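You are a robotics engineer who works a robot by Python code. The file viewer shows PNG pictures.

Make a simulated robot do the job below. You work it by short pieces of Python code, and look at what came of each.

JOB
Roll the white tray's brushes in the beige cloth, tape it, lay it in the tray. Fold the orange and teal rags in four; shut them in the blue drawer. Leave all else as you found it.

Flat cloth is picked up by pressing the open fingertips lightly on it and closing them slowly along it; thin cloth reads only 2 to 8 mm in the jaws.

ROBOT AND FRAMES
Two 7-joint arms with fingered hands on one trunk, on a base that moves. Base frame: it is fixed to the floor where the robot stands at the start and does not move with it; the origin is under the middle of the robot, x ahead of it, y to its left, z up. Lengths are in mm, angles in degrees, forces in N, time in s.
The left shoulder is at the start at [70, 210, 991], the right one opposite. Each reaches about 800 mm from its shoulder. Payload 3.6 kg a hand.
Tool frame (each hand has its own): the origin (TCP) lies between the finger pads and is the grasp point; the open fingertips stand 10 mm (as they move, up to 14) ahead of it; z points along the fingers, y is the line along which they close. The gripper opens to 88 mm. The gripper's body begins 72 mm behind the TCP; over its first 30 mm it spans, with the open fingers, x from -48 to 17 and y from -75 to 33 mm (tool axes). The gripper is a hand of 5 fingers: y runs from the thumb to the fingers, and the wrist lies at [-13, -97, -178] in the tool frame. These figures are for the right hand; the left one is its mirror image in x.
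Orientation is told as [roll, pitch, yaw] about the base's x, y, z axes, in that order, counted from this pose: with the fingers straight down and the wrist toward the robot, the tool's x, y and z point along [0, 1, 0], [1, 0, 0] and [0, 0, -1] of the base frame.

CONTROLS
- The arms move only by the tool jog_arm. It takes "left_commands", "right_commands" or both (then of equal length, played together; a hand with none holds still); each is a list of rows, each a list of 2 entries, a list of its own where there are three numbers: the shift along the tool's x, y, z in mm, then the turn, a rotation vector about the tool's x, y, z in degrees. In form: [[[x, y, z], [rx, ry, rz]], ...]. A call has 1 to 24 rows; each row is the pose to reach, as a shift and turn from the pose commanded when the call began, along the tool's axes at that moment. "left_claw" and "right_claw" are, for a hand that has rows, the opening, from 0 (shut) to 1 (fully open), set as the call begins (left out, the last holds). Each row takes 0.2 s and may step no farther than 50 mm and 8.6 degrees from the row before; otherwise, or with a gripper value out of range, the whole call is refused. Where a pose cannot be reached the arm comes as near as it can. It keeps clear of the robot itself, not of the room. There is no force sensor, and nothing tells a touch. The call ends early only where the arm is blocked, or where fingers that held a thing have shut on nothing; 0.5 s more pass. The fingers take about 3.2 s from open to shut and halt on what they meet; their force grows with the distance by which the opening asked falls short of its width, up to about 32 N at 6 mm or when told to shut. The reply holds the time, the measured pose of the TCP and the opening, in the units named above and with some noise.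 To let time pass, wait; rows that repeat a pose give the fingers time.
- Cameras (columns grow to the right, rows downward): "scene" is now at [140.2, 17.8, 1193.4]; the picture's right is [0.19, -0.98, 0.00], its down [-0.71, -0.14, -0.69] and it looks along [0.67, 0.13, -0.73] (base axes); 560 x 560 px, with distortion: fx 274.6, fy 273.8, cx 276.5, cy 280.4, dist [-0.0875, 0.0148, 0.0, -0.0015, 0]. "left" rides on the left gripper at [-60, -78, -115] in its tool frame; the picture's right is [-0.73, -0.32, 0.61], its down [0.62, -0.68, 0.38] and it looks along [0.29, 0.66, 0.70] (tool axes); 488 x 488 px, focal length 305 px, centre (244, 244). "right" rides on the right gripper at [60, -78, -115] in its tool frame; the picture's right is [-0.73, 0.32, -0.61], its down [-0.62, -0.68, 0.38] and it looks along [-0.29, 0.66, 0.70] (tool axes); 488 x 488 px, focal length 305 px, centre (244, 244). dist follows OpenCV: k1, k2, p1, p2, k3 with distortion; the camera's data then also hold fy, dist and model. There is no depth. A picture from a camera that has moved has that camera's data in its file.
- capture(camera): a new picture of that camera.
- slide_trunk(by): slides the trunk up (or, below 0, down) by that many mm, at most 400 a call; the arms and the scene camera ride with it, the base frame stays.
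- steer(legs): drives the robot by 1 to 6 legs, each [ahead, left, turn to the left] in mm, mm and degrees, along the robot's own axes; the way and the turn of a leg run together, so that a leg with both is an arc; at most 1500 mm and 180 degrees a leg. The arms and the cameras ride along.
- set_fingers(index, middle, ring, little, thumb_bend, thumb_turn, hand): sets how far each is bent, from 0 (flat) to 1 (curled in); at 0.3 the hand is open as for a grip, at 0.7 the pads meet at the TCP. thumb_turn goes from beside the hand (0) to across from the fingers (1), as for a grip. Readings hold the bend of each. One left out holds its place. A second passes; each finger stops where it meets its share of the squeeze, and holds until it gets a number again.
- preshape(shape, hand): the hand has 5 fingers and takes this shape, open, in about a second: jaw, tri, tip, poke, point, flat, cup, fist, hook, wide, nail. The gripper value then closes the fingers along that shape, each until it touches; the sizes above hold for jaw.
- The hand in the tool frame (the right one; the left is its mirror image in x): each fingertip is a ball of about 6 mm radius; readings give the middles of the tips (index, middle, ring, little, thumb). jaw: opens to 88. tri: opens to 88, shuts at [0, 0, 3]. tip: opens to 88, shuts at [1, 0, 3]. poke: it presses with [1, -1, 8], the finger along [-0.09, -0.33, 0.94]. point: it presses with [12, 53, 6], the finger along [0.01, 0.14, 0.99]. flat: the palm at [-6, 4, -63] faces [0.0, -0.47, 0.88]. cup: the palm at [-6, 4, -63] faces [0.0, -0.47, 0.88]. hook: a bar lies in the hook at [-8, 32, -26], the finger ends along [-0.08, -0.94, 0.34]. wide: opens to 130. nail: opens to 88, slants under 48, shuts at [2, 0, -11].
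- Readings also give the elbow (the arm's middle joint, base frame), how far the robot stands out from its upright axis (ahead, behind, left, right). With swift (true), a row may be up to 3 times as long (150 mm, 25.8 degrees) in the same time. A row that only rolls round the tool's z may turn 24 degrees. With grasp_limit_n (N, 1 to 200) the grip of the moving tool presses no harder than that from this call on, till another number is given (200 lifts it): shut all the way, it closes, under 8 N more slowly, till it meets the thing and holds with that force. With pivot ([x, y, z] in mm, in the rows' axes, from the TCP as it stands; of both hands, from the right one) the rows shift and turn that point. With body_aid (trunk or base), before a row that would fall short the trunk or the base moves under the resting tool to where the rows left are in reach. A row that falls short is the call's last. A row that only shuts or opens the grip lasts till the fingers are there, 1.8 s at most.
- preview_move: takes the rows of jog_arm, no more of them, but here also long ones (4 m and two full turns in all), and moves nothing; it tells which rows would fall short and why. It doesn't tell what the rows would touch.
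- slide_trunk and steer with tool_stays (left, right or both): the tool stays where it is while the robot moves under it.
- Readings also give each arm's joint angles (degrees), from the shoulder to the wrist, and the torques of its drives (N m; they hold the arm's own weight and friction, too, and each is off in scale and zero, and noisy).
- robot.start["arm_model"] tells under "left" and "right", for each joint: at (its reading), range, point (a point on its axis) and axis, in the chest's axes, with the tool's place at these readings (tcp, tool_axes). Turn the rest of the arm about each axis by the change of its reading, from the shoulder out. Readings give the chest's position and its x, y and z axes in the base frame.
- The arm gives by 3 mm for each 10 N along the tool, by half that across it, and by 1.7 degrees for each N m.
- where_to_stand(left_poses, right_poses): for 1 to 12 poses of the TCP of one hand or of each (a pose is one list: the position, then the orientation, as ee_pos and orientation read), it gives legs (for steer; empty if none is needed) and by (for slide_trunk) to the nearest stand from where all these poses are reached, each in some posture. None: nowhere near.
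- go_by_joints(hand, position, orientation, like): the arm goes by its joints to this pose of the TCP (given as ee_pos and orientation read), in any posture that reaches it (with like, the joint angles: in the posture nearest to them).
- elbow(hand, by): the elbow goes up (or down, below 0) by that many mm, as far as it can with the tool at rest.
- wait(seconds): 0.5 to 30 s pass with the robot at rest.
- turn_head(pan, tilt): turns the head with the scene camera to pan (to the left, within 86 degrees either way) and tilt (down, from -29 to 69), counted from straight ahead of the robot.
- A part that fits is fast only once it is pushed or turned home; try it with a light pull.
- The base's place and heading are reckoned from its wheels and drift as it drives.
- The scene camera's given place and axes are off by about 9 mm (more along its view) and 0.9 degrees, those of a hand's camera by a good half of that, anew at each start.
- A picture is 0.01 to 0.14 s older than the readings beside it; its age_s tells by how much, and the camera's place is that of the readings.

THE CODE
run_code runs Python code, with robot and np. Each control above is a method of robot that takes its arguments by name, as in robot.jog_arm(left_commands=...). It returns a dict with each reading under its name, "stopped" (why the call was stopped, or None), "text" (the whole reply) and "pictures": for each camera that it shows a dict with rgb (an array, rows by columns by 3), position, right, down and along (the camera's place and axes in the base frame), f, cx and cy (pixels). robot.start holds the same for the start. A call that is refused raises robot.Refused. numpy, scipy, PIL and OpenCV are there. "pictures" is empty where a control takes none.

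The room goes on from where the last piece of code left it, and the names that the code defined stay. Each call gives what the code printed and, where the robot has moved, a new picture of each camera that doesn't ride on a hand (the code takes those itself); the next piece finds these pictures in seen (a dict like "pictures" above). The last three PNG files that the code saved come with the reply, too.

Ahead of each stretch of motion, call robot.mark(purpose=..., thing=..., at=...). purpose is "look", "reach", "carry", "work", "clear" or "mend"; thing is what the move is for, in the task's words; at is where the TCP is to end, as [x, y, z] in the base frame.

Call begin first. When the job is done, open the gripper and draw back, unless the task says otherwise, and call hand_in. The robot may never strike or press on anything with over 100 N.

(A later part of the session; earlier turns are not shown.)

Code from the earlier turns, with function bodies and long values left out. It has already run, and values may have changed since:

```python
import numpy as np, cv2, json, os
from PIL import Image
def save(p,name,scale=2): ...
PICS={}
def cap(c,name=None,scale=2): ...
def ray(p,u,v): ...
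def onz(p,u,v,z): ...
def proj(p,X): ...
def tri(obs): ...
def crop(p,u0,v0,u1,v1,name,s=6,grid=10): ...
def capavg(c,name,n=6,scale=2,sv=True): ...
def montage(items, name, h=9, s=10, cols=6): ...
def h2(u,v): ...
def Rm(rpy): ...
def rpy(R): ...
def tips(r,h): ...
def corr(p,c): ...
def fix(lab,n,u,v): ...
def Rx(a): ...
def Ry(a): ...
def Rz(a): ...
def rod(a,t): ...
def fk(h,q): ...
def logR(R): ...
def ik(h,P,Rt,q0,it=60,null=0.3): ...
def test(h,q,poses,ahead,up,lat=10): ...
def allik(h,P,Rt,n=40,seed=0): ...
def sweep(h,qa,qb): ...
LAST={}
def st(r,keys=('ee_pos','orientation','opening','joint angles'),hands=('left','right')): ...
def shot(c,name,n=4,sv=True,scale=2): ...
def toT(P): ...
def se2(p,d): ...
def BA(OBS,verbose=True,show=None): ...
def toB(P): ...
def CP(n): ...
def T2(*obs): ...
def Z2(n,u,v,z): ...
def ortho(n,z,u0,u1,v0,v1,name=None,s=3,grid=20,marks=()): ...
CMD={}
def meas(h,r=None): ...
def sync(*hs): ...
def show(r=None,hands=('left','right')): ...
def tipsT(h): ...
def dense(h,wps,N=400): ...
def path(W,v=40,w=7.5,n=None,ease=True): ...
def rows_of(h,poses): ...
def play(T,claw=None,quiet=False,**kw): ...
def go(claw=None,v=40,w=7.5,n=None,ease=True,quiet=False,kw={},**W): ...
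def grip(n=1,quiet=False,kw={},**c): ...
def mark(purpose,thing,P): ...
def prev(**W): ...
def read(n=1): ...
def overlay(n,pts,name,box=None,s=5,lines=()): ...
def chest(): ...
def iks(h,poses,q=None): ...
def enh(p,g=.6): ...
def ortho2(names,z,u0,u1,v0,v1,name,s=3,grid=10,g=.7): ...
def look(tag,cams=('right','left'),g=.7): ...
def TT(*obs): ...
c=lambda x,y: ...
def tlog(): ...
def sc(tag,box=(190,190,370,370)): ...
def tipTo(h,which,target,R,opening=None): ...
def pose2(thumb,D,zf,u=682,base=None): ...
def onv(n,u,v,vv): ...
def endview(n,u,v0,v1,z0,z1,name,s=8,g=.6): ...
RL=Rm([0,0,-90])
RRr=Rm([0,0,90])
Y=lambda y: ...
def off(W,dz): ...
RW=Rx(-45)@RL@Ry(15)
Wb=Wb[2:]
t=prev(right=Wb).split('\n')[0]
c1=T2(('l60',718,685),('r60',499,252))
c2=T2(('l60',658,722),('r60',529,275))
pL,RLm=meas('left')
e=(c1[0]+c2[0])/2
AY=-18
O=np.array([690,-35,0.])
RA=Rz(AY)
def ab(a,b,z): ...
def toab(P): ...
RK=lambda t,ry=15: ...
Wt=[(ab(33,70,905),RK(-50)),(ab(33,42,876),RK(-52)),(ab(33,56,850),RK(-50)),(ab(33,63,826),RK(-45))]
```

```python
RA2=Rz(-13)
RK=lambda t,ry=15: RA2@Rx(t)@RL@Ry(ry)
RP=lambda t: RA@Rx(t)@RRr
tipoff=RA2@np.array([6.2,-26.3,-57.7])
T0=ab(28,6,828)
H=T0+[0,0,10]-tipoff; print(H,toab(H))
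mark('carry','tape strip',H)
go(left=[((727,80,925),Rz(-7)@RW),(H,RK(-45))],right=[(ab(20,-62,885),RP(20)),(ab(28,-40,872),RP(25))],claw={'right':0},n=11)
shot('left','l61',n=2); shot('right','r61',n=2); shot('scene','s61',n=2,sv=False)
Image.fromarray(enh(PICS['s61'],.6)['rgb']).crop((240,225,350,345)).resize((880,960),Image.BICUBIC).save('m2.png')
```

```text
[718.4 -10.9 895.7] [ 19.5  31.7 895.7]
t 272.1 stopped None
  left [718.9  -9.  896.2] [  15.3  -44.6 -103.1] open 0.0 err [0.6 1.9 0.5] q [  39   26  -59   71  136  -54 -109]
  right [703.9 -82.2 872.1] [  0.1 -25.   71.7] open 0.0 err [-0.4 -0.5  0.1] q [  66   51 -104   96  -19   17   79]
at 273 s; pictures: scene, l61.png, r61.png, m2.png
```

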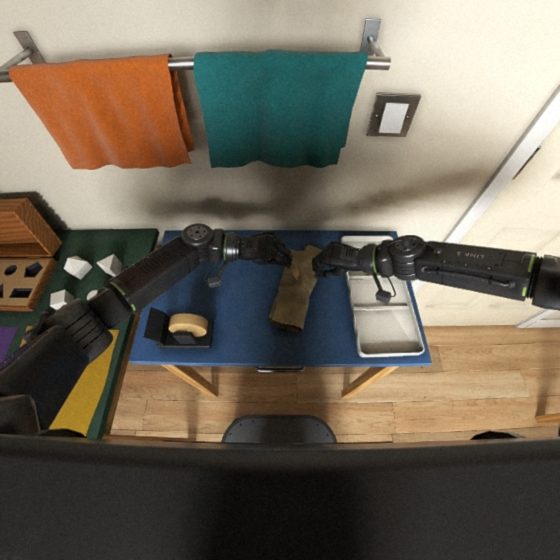

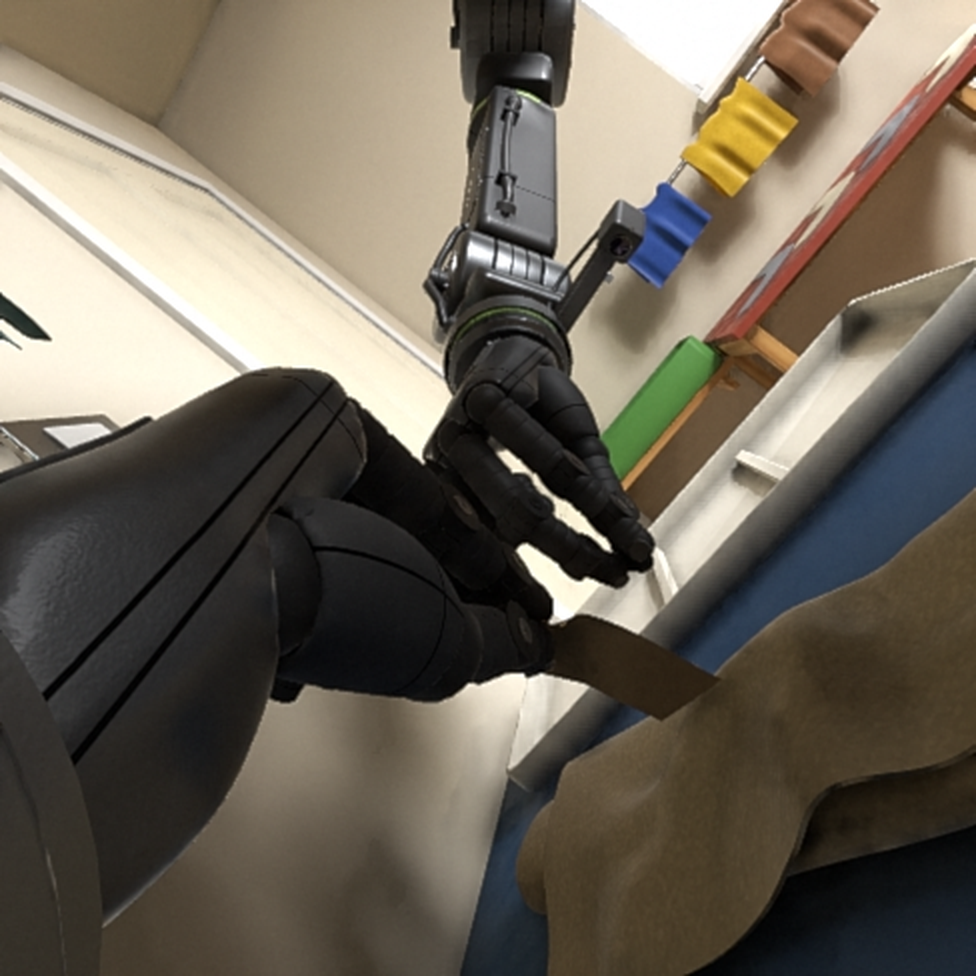

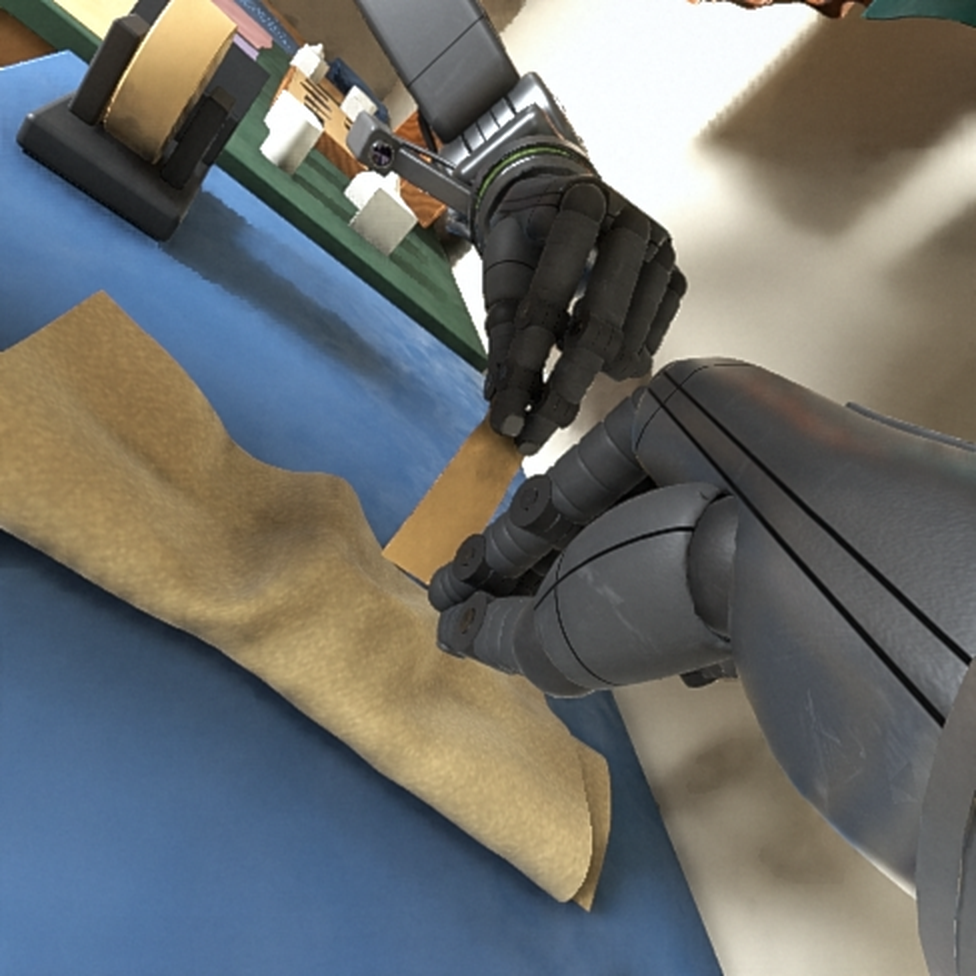

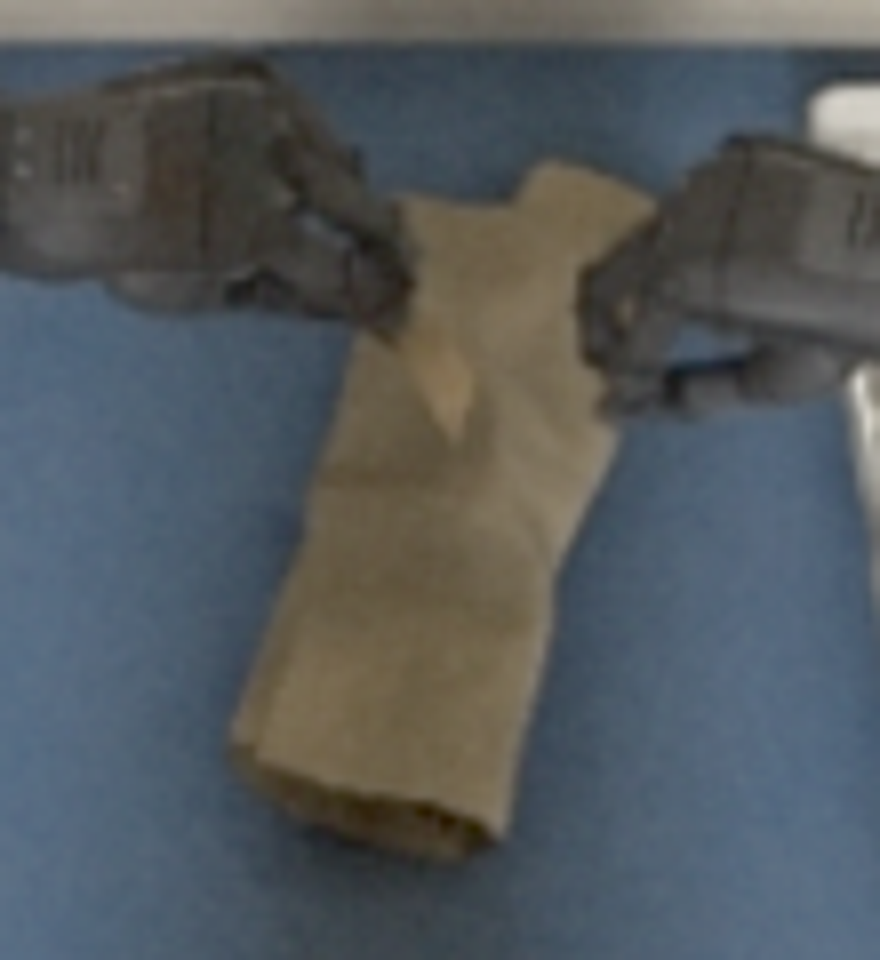

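```python
c=T2(('l61',718,679),('r61',383,553)); print(c,toab(c[0]))
for uv in[(812,808),(795,860),(770,920),(735,968),(860,778),(930,762)]:
    print(uv,[toab(Z2('l61',*uv,z)).round(0)[:2] for z in(806,812,818,824,830)])
for uv in[(480-240*0+0,0)]: pass
def scp(x,y): return (2*(240+x/8),2*(225+y/8))
for xy in[(345,380),(330,430),(312,480),(305,530)]:
    print(xy,[toab(Z2('s61',*scp(*xy),z)).round(0)[:2] for z in(806,818,830)])
```

```text
(array([706.7, -33.2, 838.2]), [0.0, 0.0]) [ 15.4   6.9 838.2]
(812, 808) [array([17., 24.]), array([11., 31.]), array([ 6., 38.]), array([ 1., 45.]), array([-4., 52.])]
(795, 860) [array([23., 36.]), array([18., 42.]), array([12., 49.]), array([ 6., 55.]), array([ 1., 61.])]
(770, 920) [array([32., 48.]), array([26., 54.]), array([19., 60.]), array([13., 65.]), array([ 7., 71.])]
(735, 968) [array([43., 56.]), array([36., 61.]), array([29., 67.]), array([23., 72.]), array([16., 77.])]
(860, 778) [array([ 2., 22.]), array([-3., 29.]), array([-7., 37.]), array([-11.,  44.]), array([-16.,  51.])]
(930, 762) [array([-16.,  27.]), array([-19.,  34.]), array([-23.,  41.]), array([-26.,  47.]), array([-30.,  54.])]
(345, 380) [array([46., 52.]), array([38., 50.]), array([31., 47.])]
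(330, 430) [array([25., 50.]), array([19., 48.]), array([12., 46.])]
(312, 480) [array([ 6., 50.]), array([-1., 48.]), array([-7., 46.])]
(305, 530) [array([-12.,  46.]), array([-19.,  44.]), array([-25.,  42.])]
at 273 s; pictures: none, as the robot has not moved
```

```python
def arcp(th,r=58.5,b0=12,z0=827): return ab(16.5,b0+r*np.sin(np.radians(th))+.5,z0+r*np.cos(np.radians(th))+4)
Wl=[(arcp(26,62),RK(-46)),(arcp(33),RK(-48)),(arcp(48),RK(-50)),(arcp(63),RK(-50)),(arcp(78),RK(-48))]
print([toab(p).round(0) for p,_ in Wl]); t=prev(left=Wl).split('\n')[0]; print(t)
if 'every' in t:
    mark('work','tape strip',Wl[-1][0])
    go(left=Wl,n=11)
    shot('left','l62',n=2); shot('right','r62',n=2); shot('scene','s62',n=2,sv=False)
    Image.fromarray(enh(PICS['s62'],.6)['rgb']).crop((240,225,350,345)).resize((880,960),Image.BICUBIC).save('m2.png')
```

```text
[array([ 16.,  40., 887.]), array([ 17.,  44., 880.]), array([ 17.,  56., 870.]), array([ 17.,  65., 858.]), array([ 16.,  70., 843.])]
every row is in reach
t 275.0 stopped None
  left [728.5  28.1 844. ] [  15.5  -47.8 -103.3] open 0.0 err [1.3 1.9 0.8] q [  37   21  -54   51  139  -68 -122]
at 275 s; pictures: scene, l62.png, r62.png, m2.png
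```

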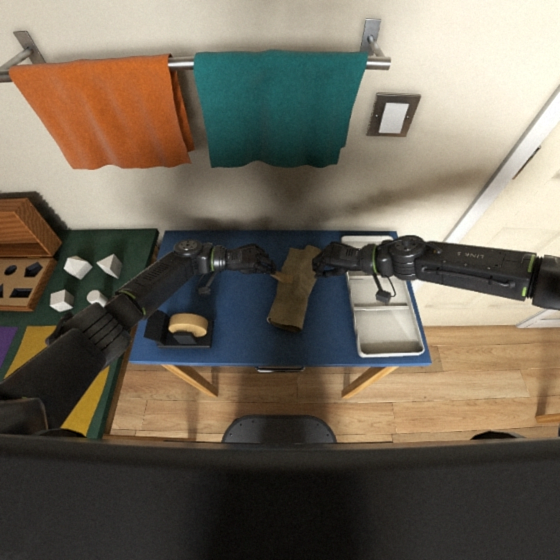

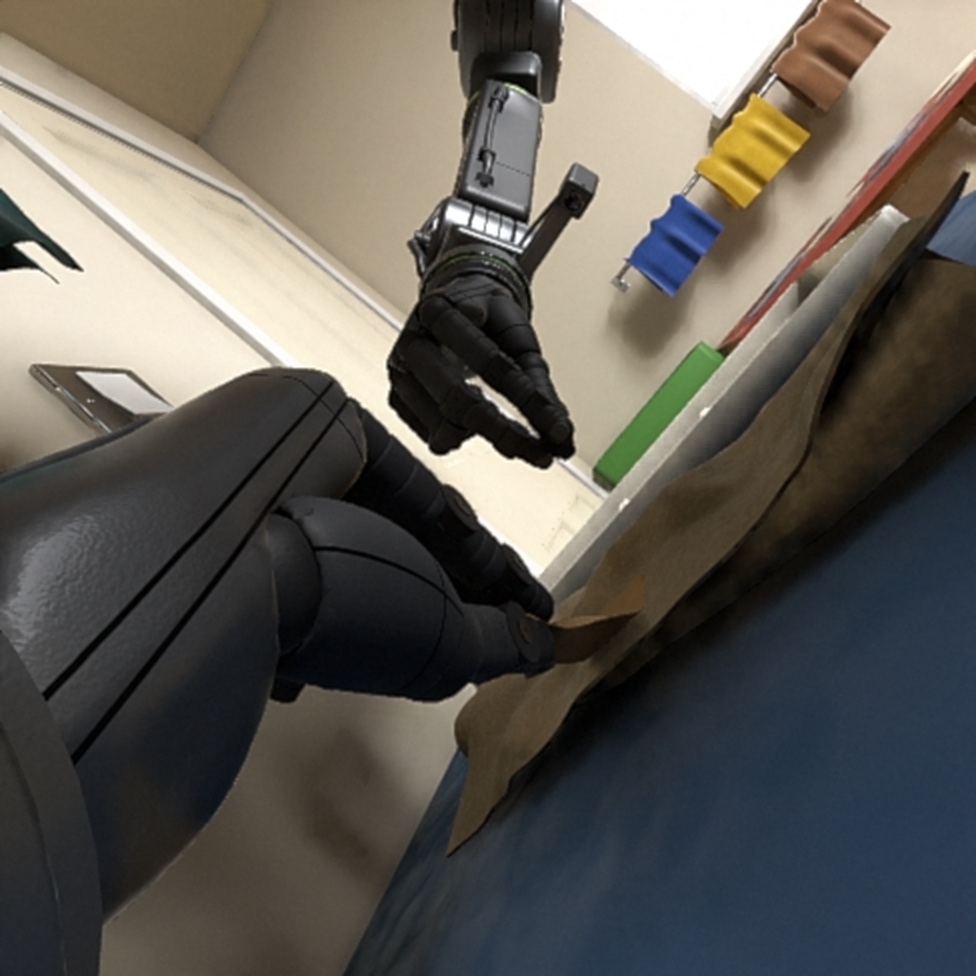

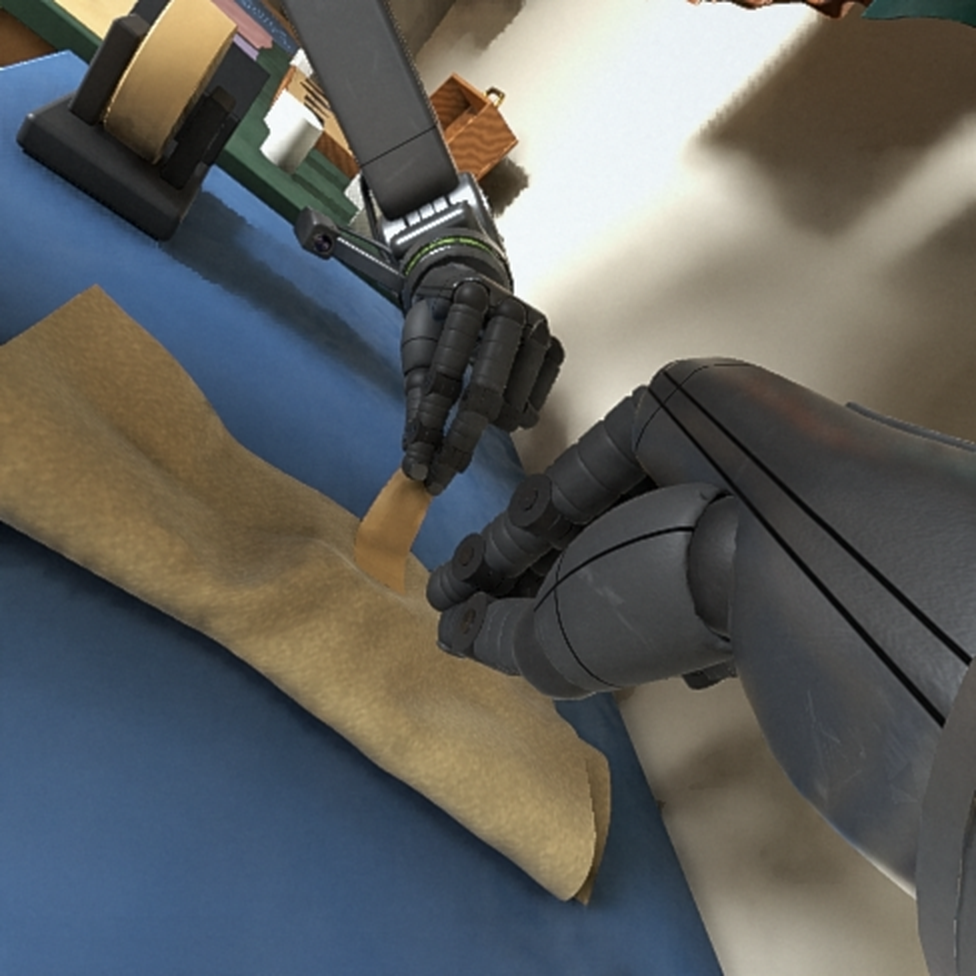

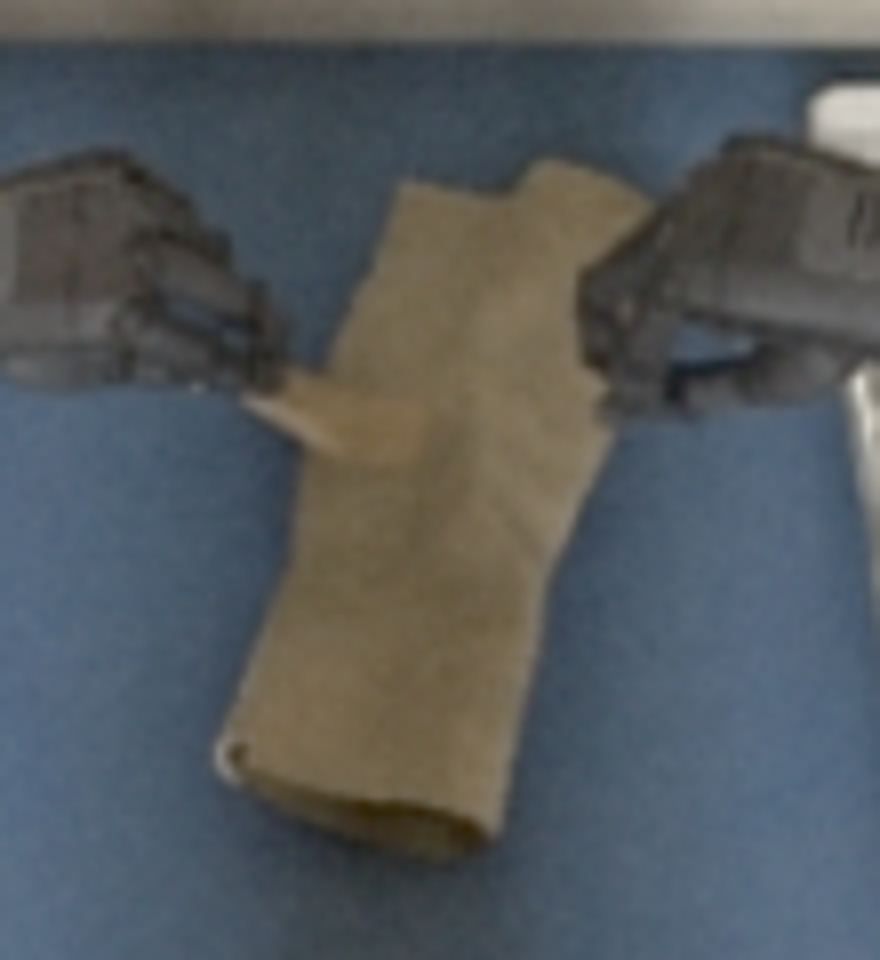

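```python
Image.fromarray(enh(PICS['l62'],.5)['rgb']).crop((240,220,420,400)).resize((1080,1080),Image.BICUBIC).save('m1.png')
Image.fromarray(enh(PICS['r62'],.8)['rgb']).crop((150,215,240,315)).resize((900,1000),Image.BICUBIC).save('m2.png')
ortho2(['r62','s62'],820,660,790,-70,60,'o1.png',s=6)
```

```text
at 275 s; pictures: m1.png, m2.png, o1.png
```

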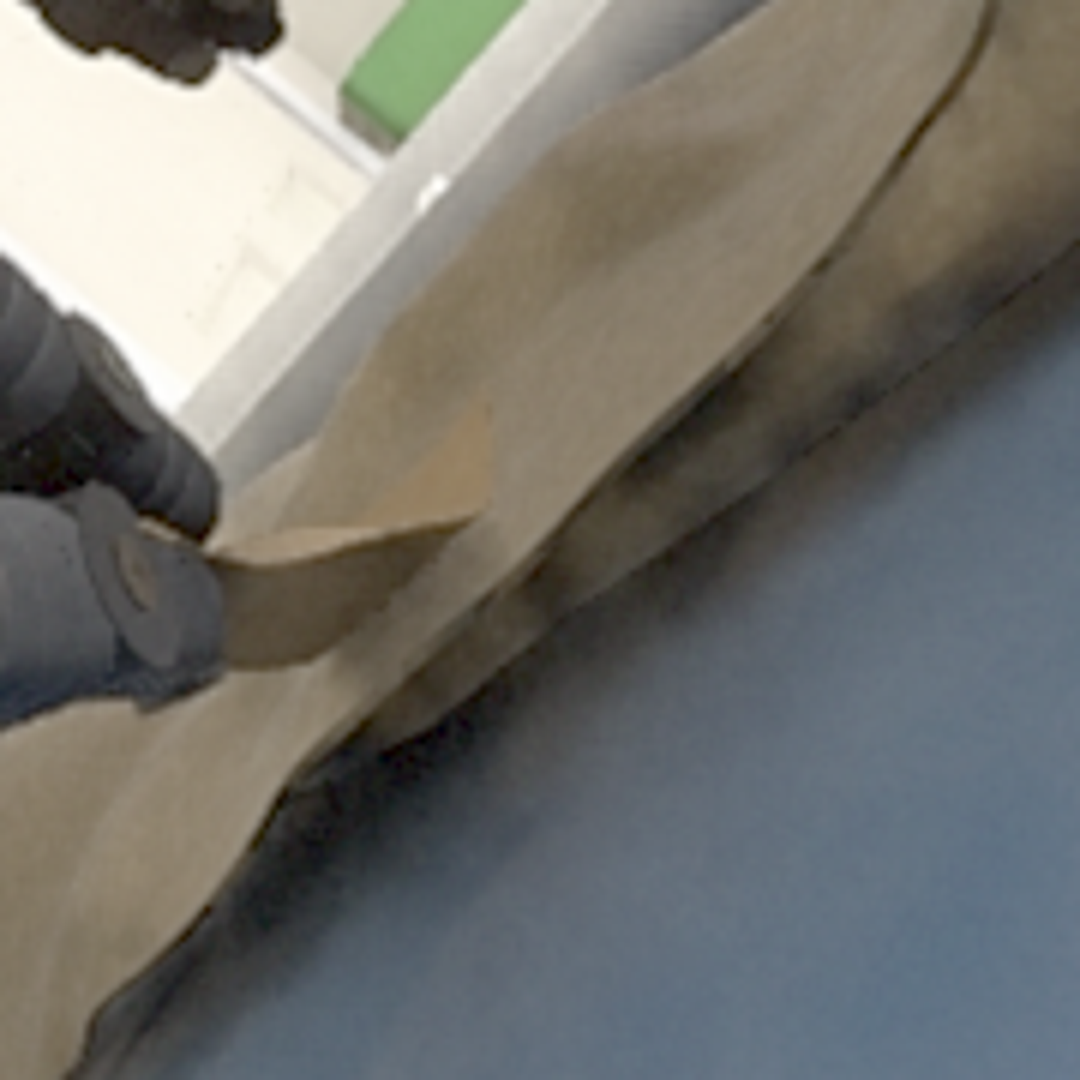

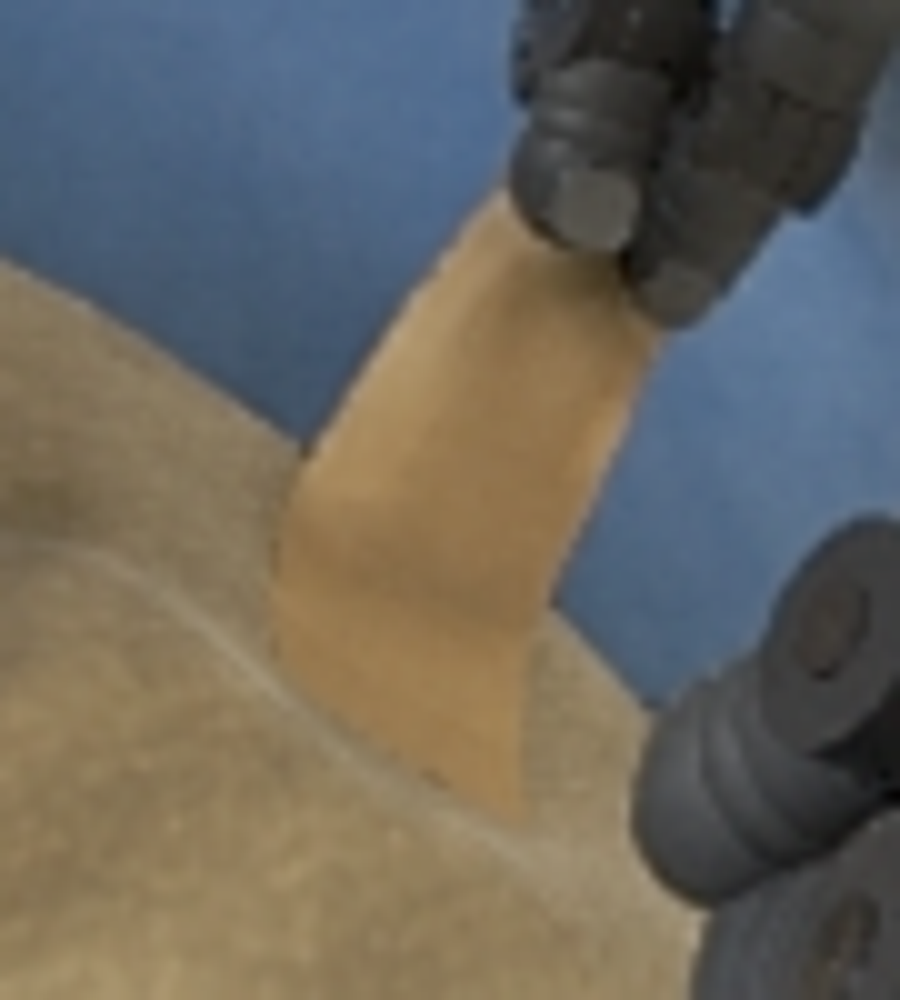

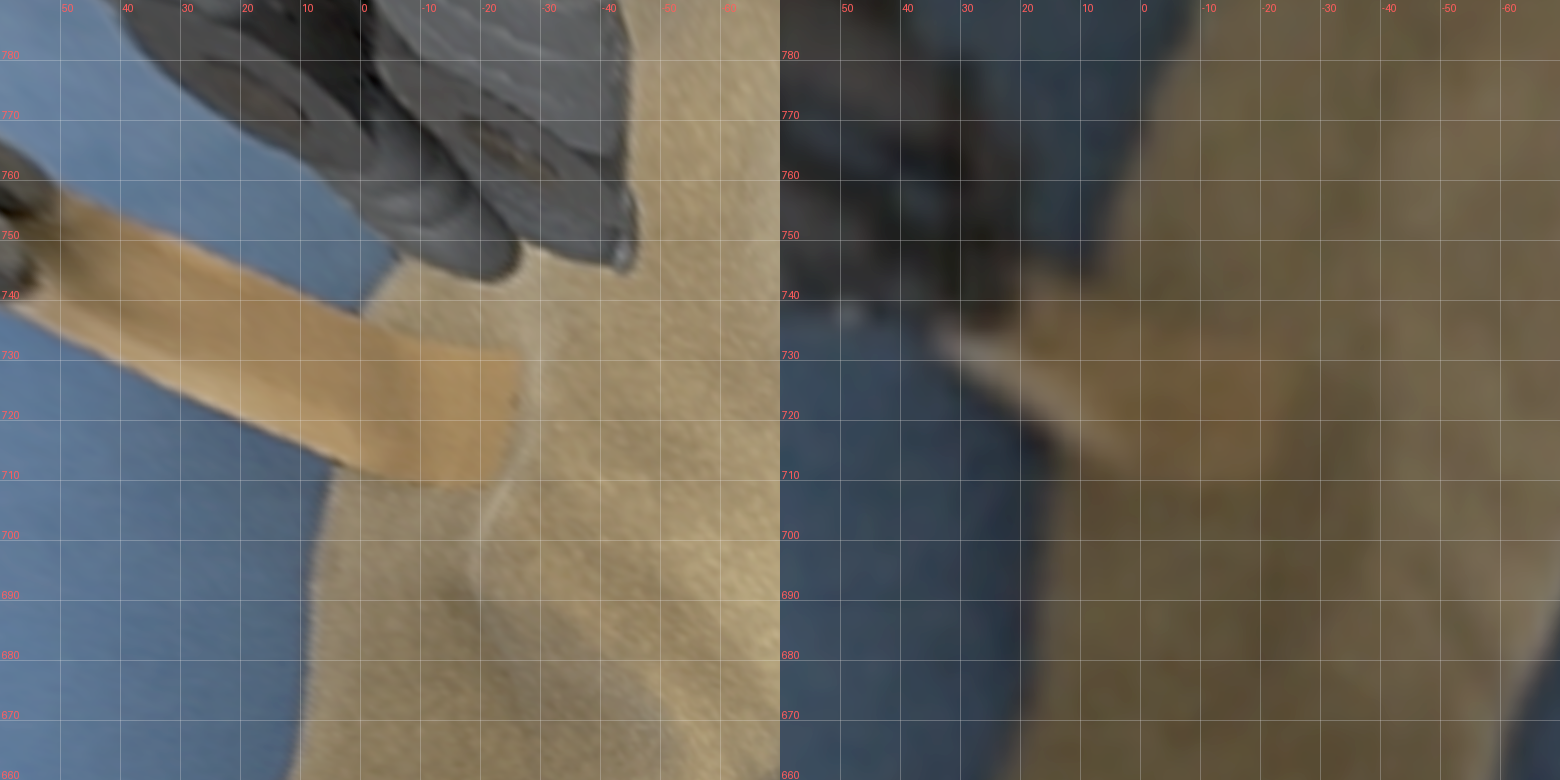

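```python
def tipat(P,R): return np.array(P,float)-R[:,2]*3
RP2=lambda t: Rz(-13)@Rx(t)@RRr
P1=np.array([720.5,-19,0.]); print(toab(P1))
mark('work','tape strip',tipat(P1+[0,0,808],RP2(20)))
go(right=[(tipat(P1+[-2,-14,850],RP2(21)),RP2(21)),(tipat(P1+[0,-1,830],RP2(20)),RP2(20)),(tipat(P1+[0,0,817],RP2(20)),RP2(20))],
   left=[(ab(16.5,70,843),RK(-48)),(ab(16.5,70,841),RK(-48)),(ab(16.5,69.5,839),RK(-48))],n=8)
print(tipsT('right')[[0,1,4]])
shot('left','l63',n=1); shot('right','r63',n=1)
```

```text
[24.1 24.6  0. ]
t 277.6 stopped None
  right [720.4 -20.7 820.2] [  0.2 -19.9  76.9] open 0.0 err [ 0.1 -0.7  0.4] q [  67   34 -109   81  -21   18   82]
  left [728.5  28.3 839.4] [  15.5  -47.8 -103.3] open 0.0 err [1.4 2.3 0.4] q [  37   20  -54   49  139  -69 -123]
[[712.1 -17.7 817.4]
 [728.4 -21.  817.1]
 [719.6 -22.8 818.1]]
at 279 s; pictures: scene, l63.png, r63.png
```

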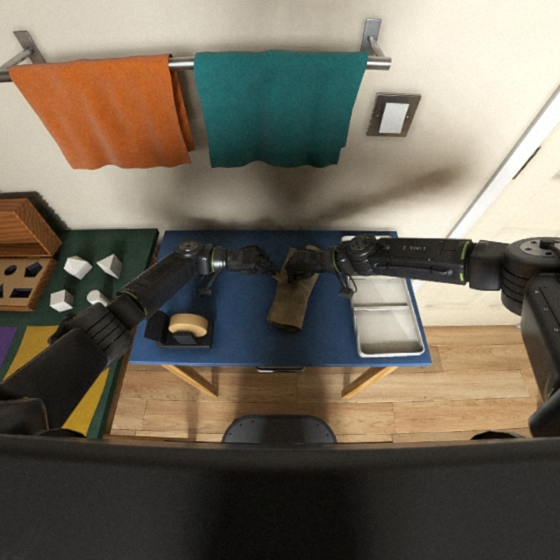

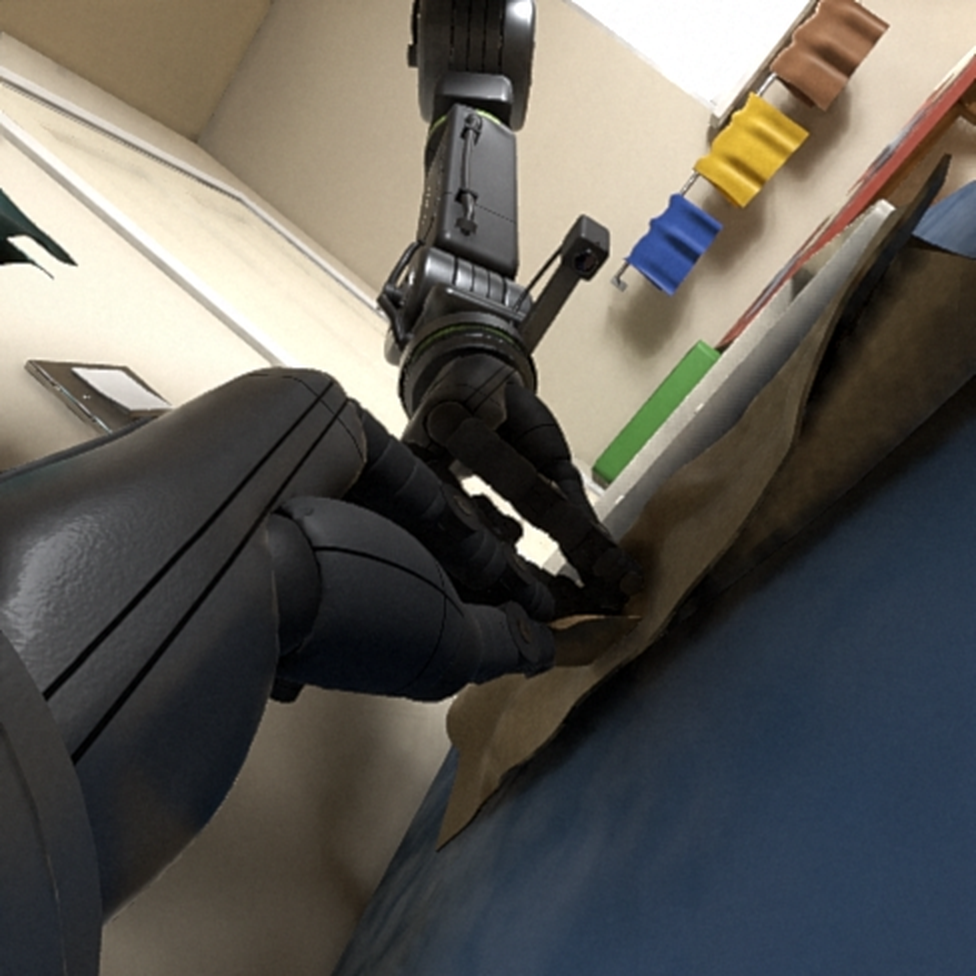

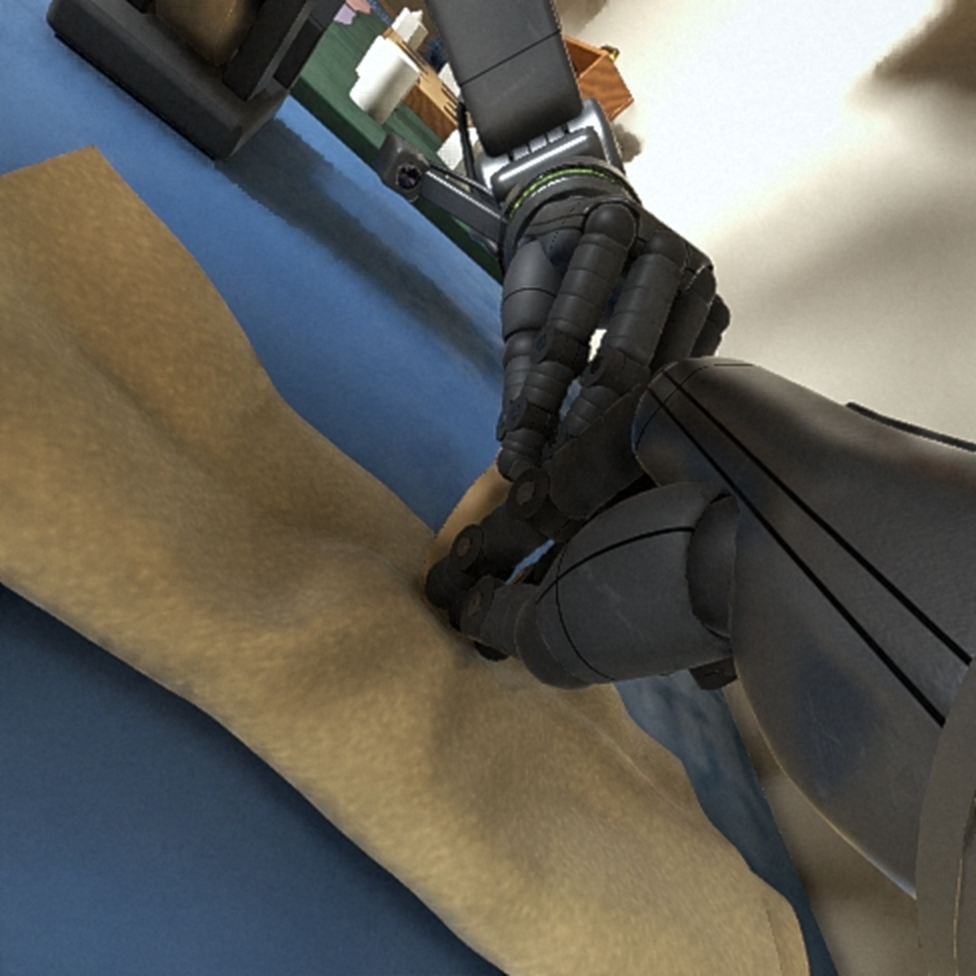

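```python
pl=CMD['left'][0]+[-.7,-3,-9]
go(right=[(tipat(P1+[0,0,806],RP2(20)),RP2(20))],left=[(pl,RK(-48))],n=5)
print(tipsT('right')[[0,1,4]])
shot('left','l64',n=1)
for dv,t in((10,25),(18.5,30)):
    Pn=P1+[dv*.23,dv,0]; R_=RP2(t)
    go(right=[(tipat(Pn+[-1.5,-6,814],R_),R_),(tipat(Pn+[0,0,812],R_),R_),(tipat(Pn+[0,0,806],R_),R_)],n=5)
    print(tipsT('right')[[0,1,4]])
shot('left','l65',n=1); shot('right','r65',n=1)
```

```text
t 282.4 stopped None
  right [720.5 -19.2 811.8] [  0.1 -20.   77. ] open 0.0 err [0.2 0.8 3. ] q [  65   33 -108   79  -21   19   80]
  left [727.7  25.2 830.6] [  15.6  -47.8 -103.4] open 0.0 err [1.2 2.2 0.6] q [  38   18  -53   46  139  -70 -124]
[[712.7 -15.5 809.6]
 [730.5 -23.5 809.7]
 [719.9 -19.1 811.5]]
t 283.8 stopped None
  right [722.5 -10.2 810.8] [ -0.1 -25.3  77.1] open 0.0 err [-0.1  0.1  2.1] q [  58   33 -100   76  -19   23   74]
[[714.7  -6.3 808.8]
 [731.4 -15.5 808. ]
 [723.4  -7.8 811.3]]
t 285.5 stopped None
  right [724.   -1.4 810.2] [ -0.1 -30.1  77.2] open 0.0 err [-0.4  0.6  1.6] q [ 53  32 -93  73 -17  26  68]
[[717.4   1.4 807.6]
 [731.7  -5.3 807.3]
 [726.1   2.  814.7]]
at 287 s; pictures: scene, l64.png, l65.png, r65.png
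```

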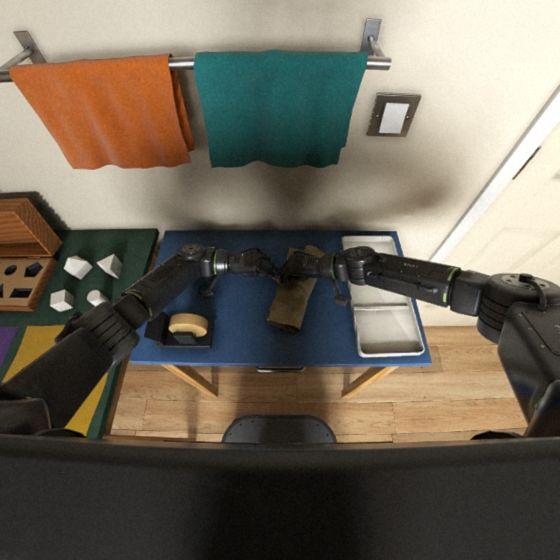

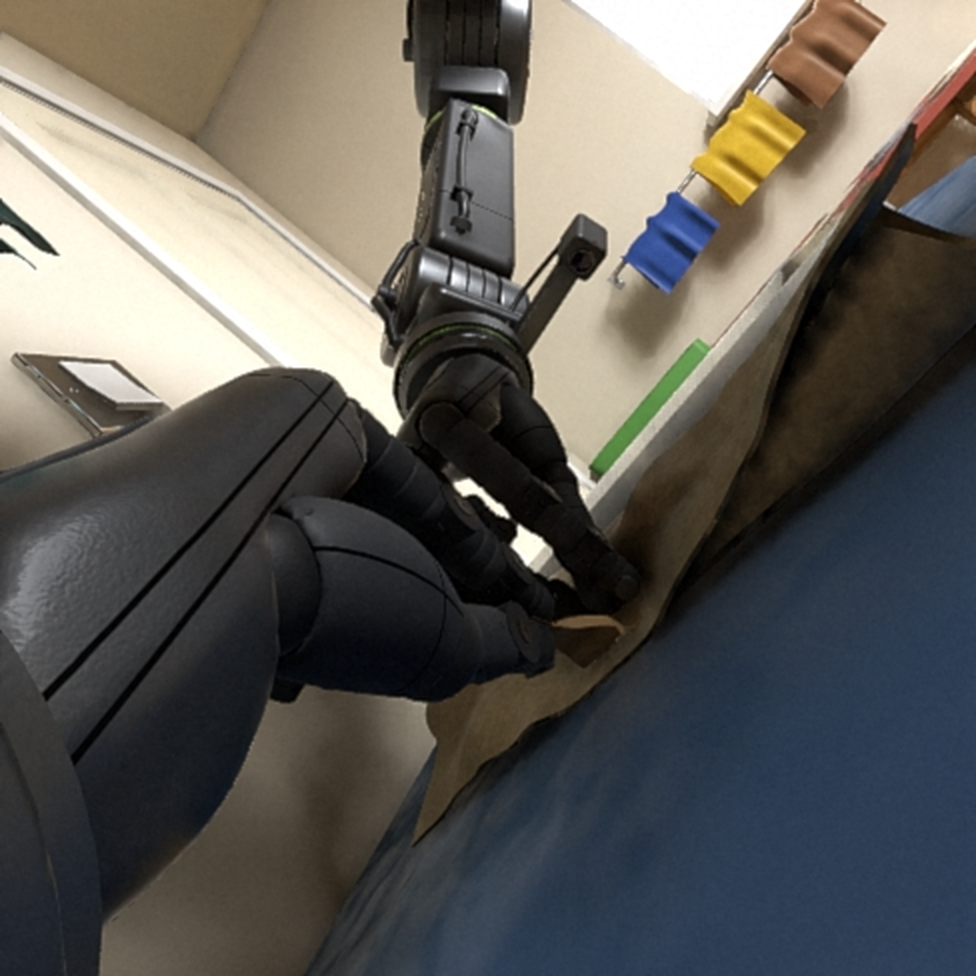

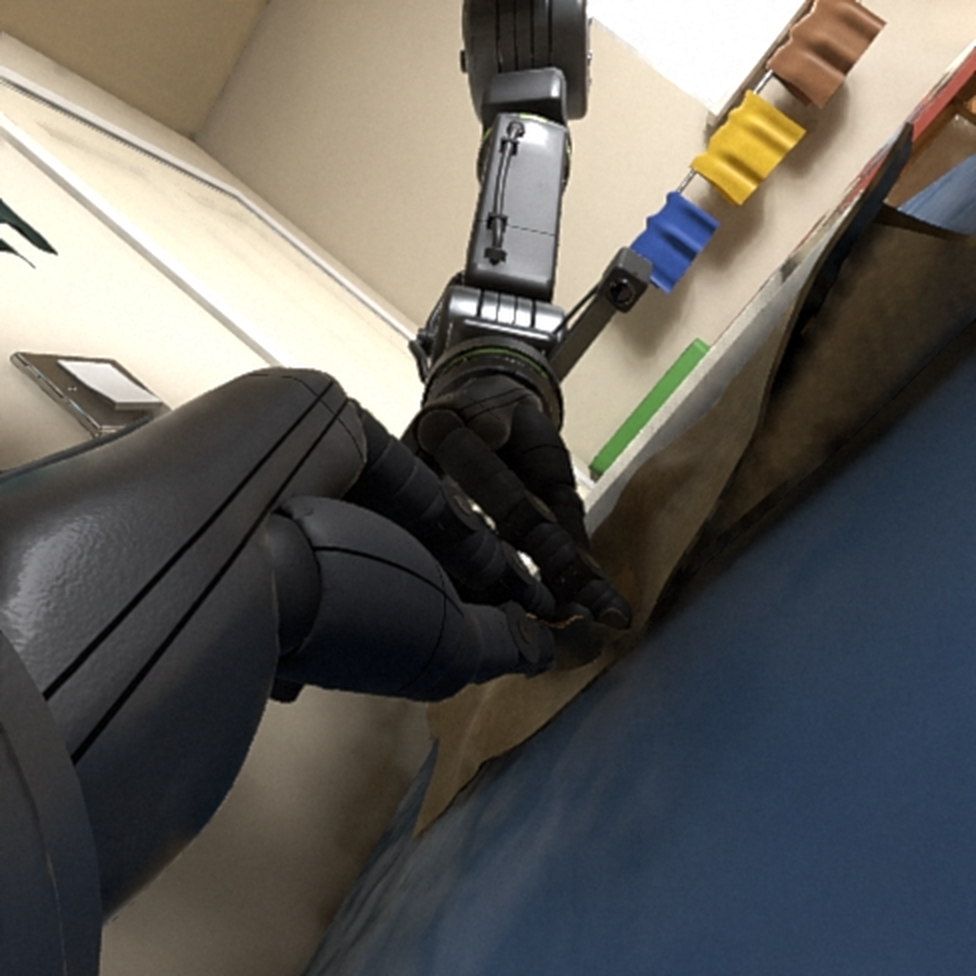

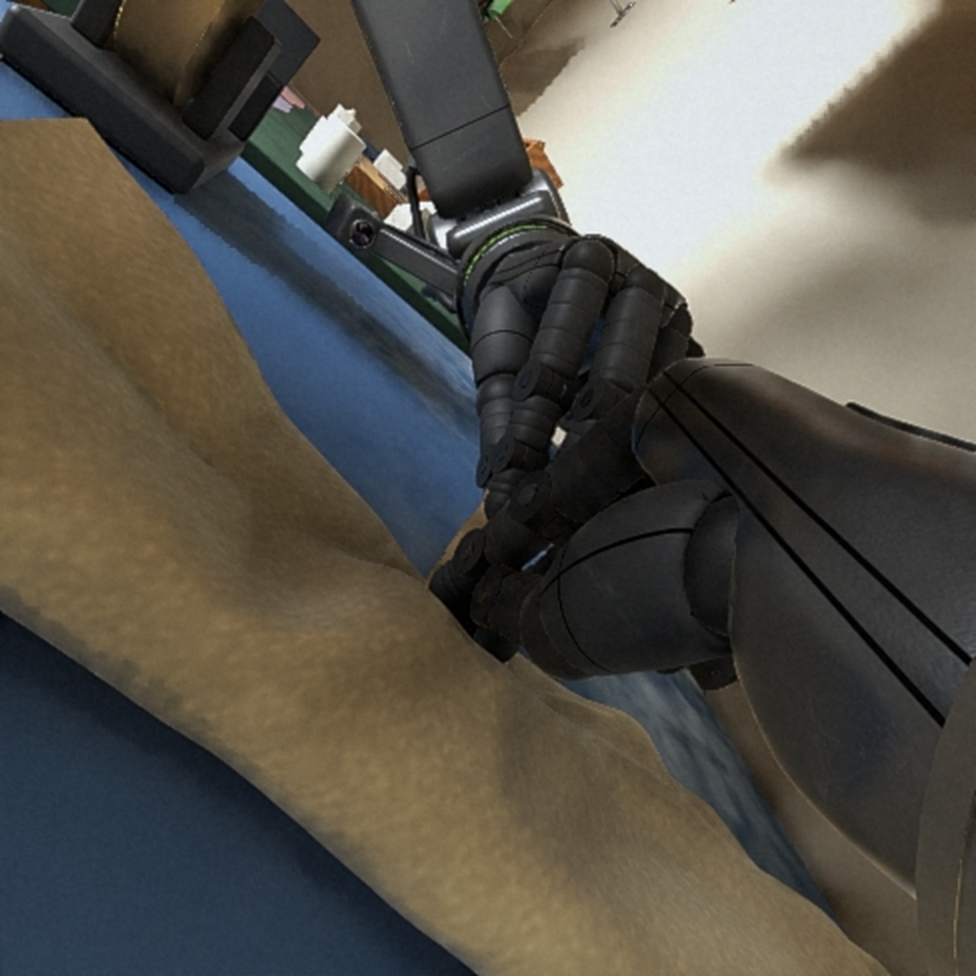

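```python
pr=CMD['right'][0]; pl=CMD['left'][0].copy()
mark('reach','beige cloth roll',ab(70,4,810))
go(right=[(pr+[-3,-14,22],RP2(28)),(ab(45,-8,862),RP(16)),(ab(70,2,862),RP(3))],left=[(pl+[0,0,3],RK(-48)),(pl+[0,-1,10],RK(-48)),(pl+[0,-2,16],RK(-48))],claw={'right':88},n=14)
shot('left','l66',n=2); shot('right','r66',n=2); shot('scene','s66',n=2,sv=False)
Image.fromarray(enh(PICS['l66'],.5)['rgb']).crop((200,160,488,448)).resize((1152,1152),Image.BICUBIC).save('m1.png')
ortho2(['r66','s66'],815,640,850,-130,50,'o1.png',s=4)
```

```text
t 290.5 stopped None
  right [756.9 -55.1 862.7] [ 0.1 -3.1 71.9] open 81.2 err [-0.3 -0.4  0.7] q [  93   25 -137   83  -18   14  105]
  left [727.6  22.9 845.8] [  15.5  -47.8 -103.3] open 0.0 err [ 1.1  1.9 -0.2] q [  38   21  -56   52  141  -67 -122]
at 294 s; pictures: scene, r66.png, m1.png, o1.png
```

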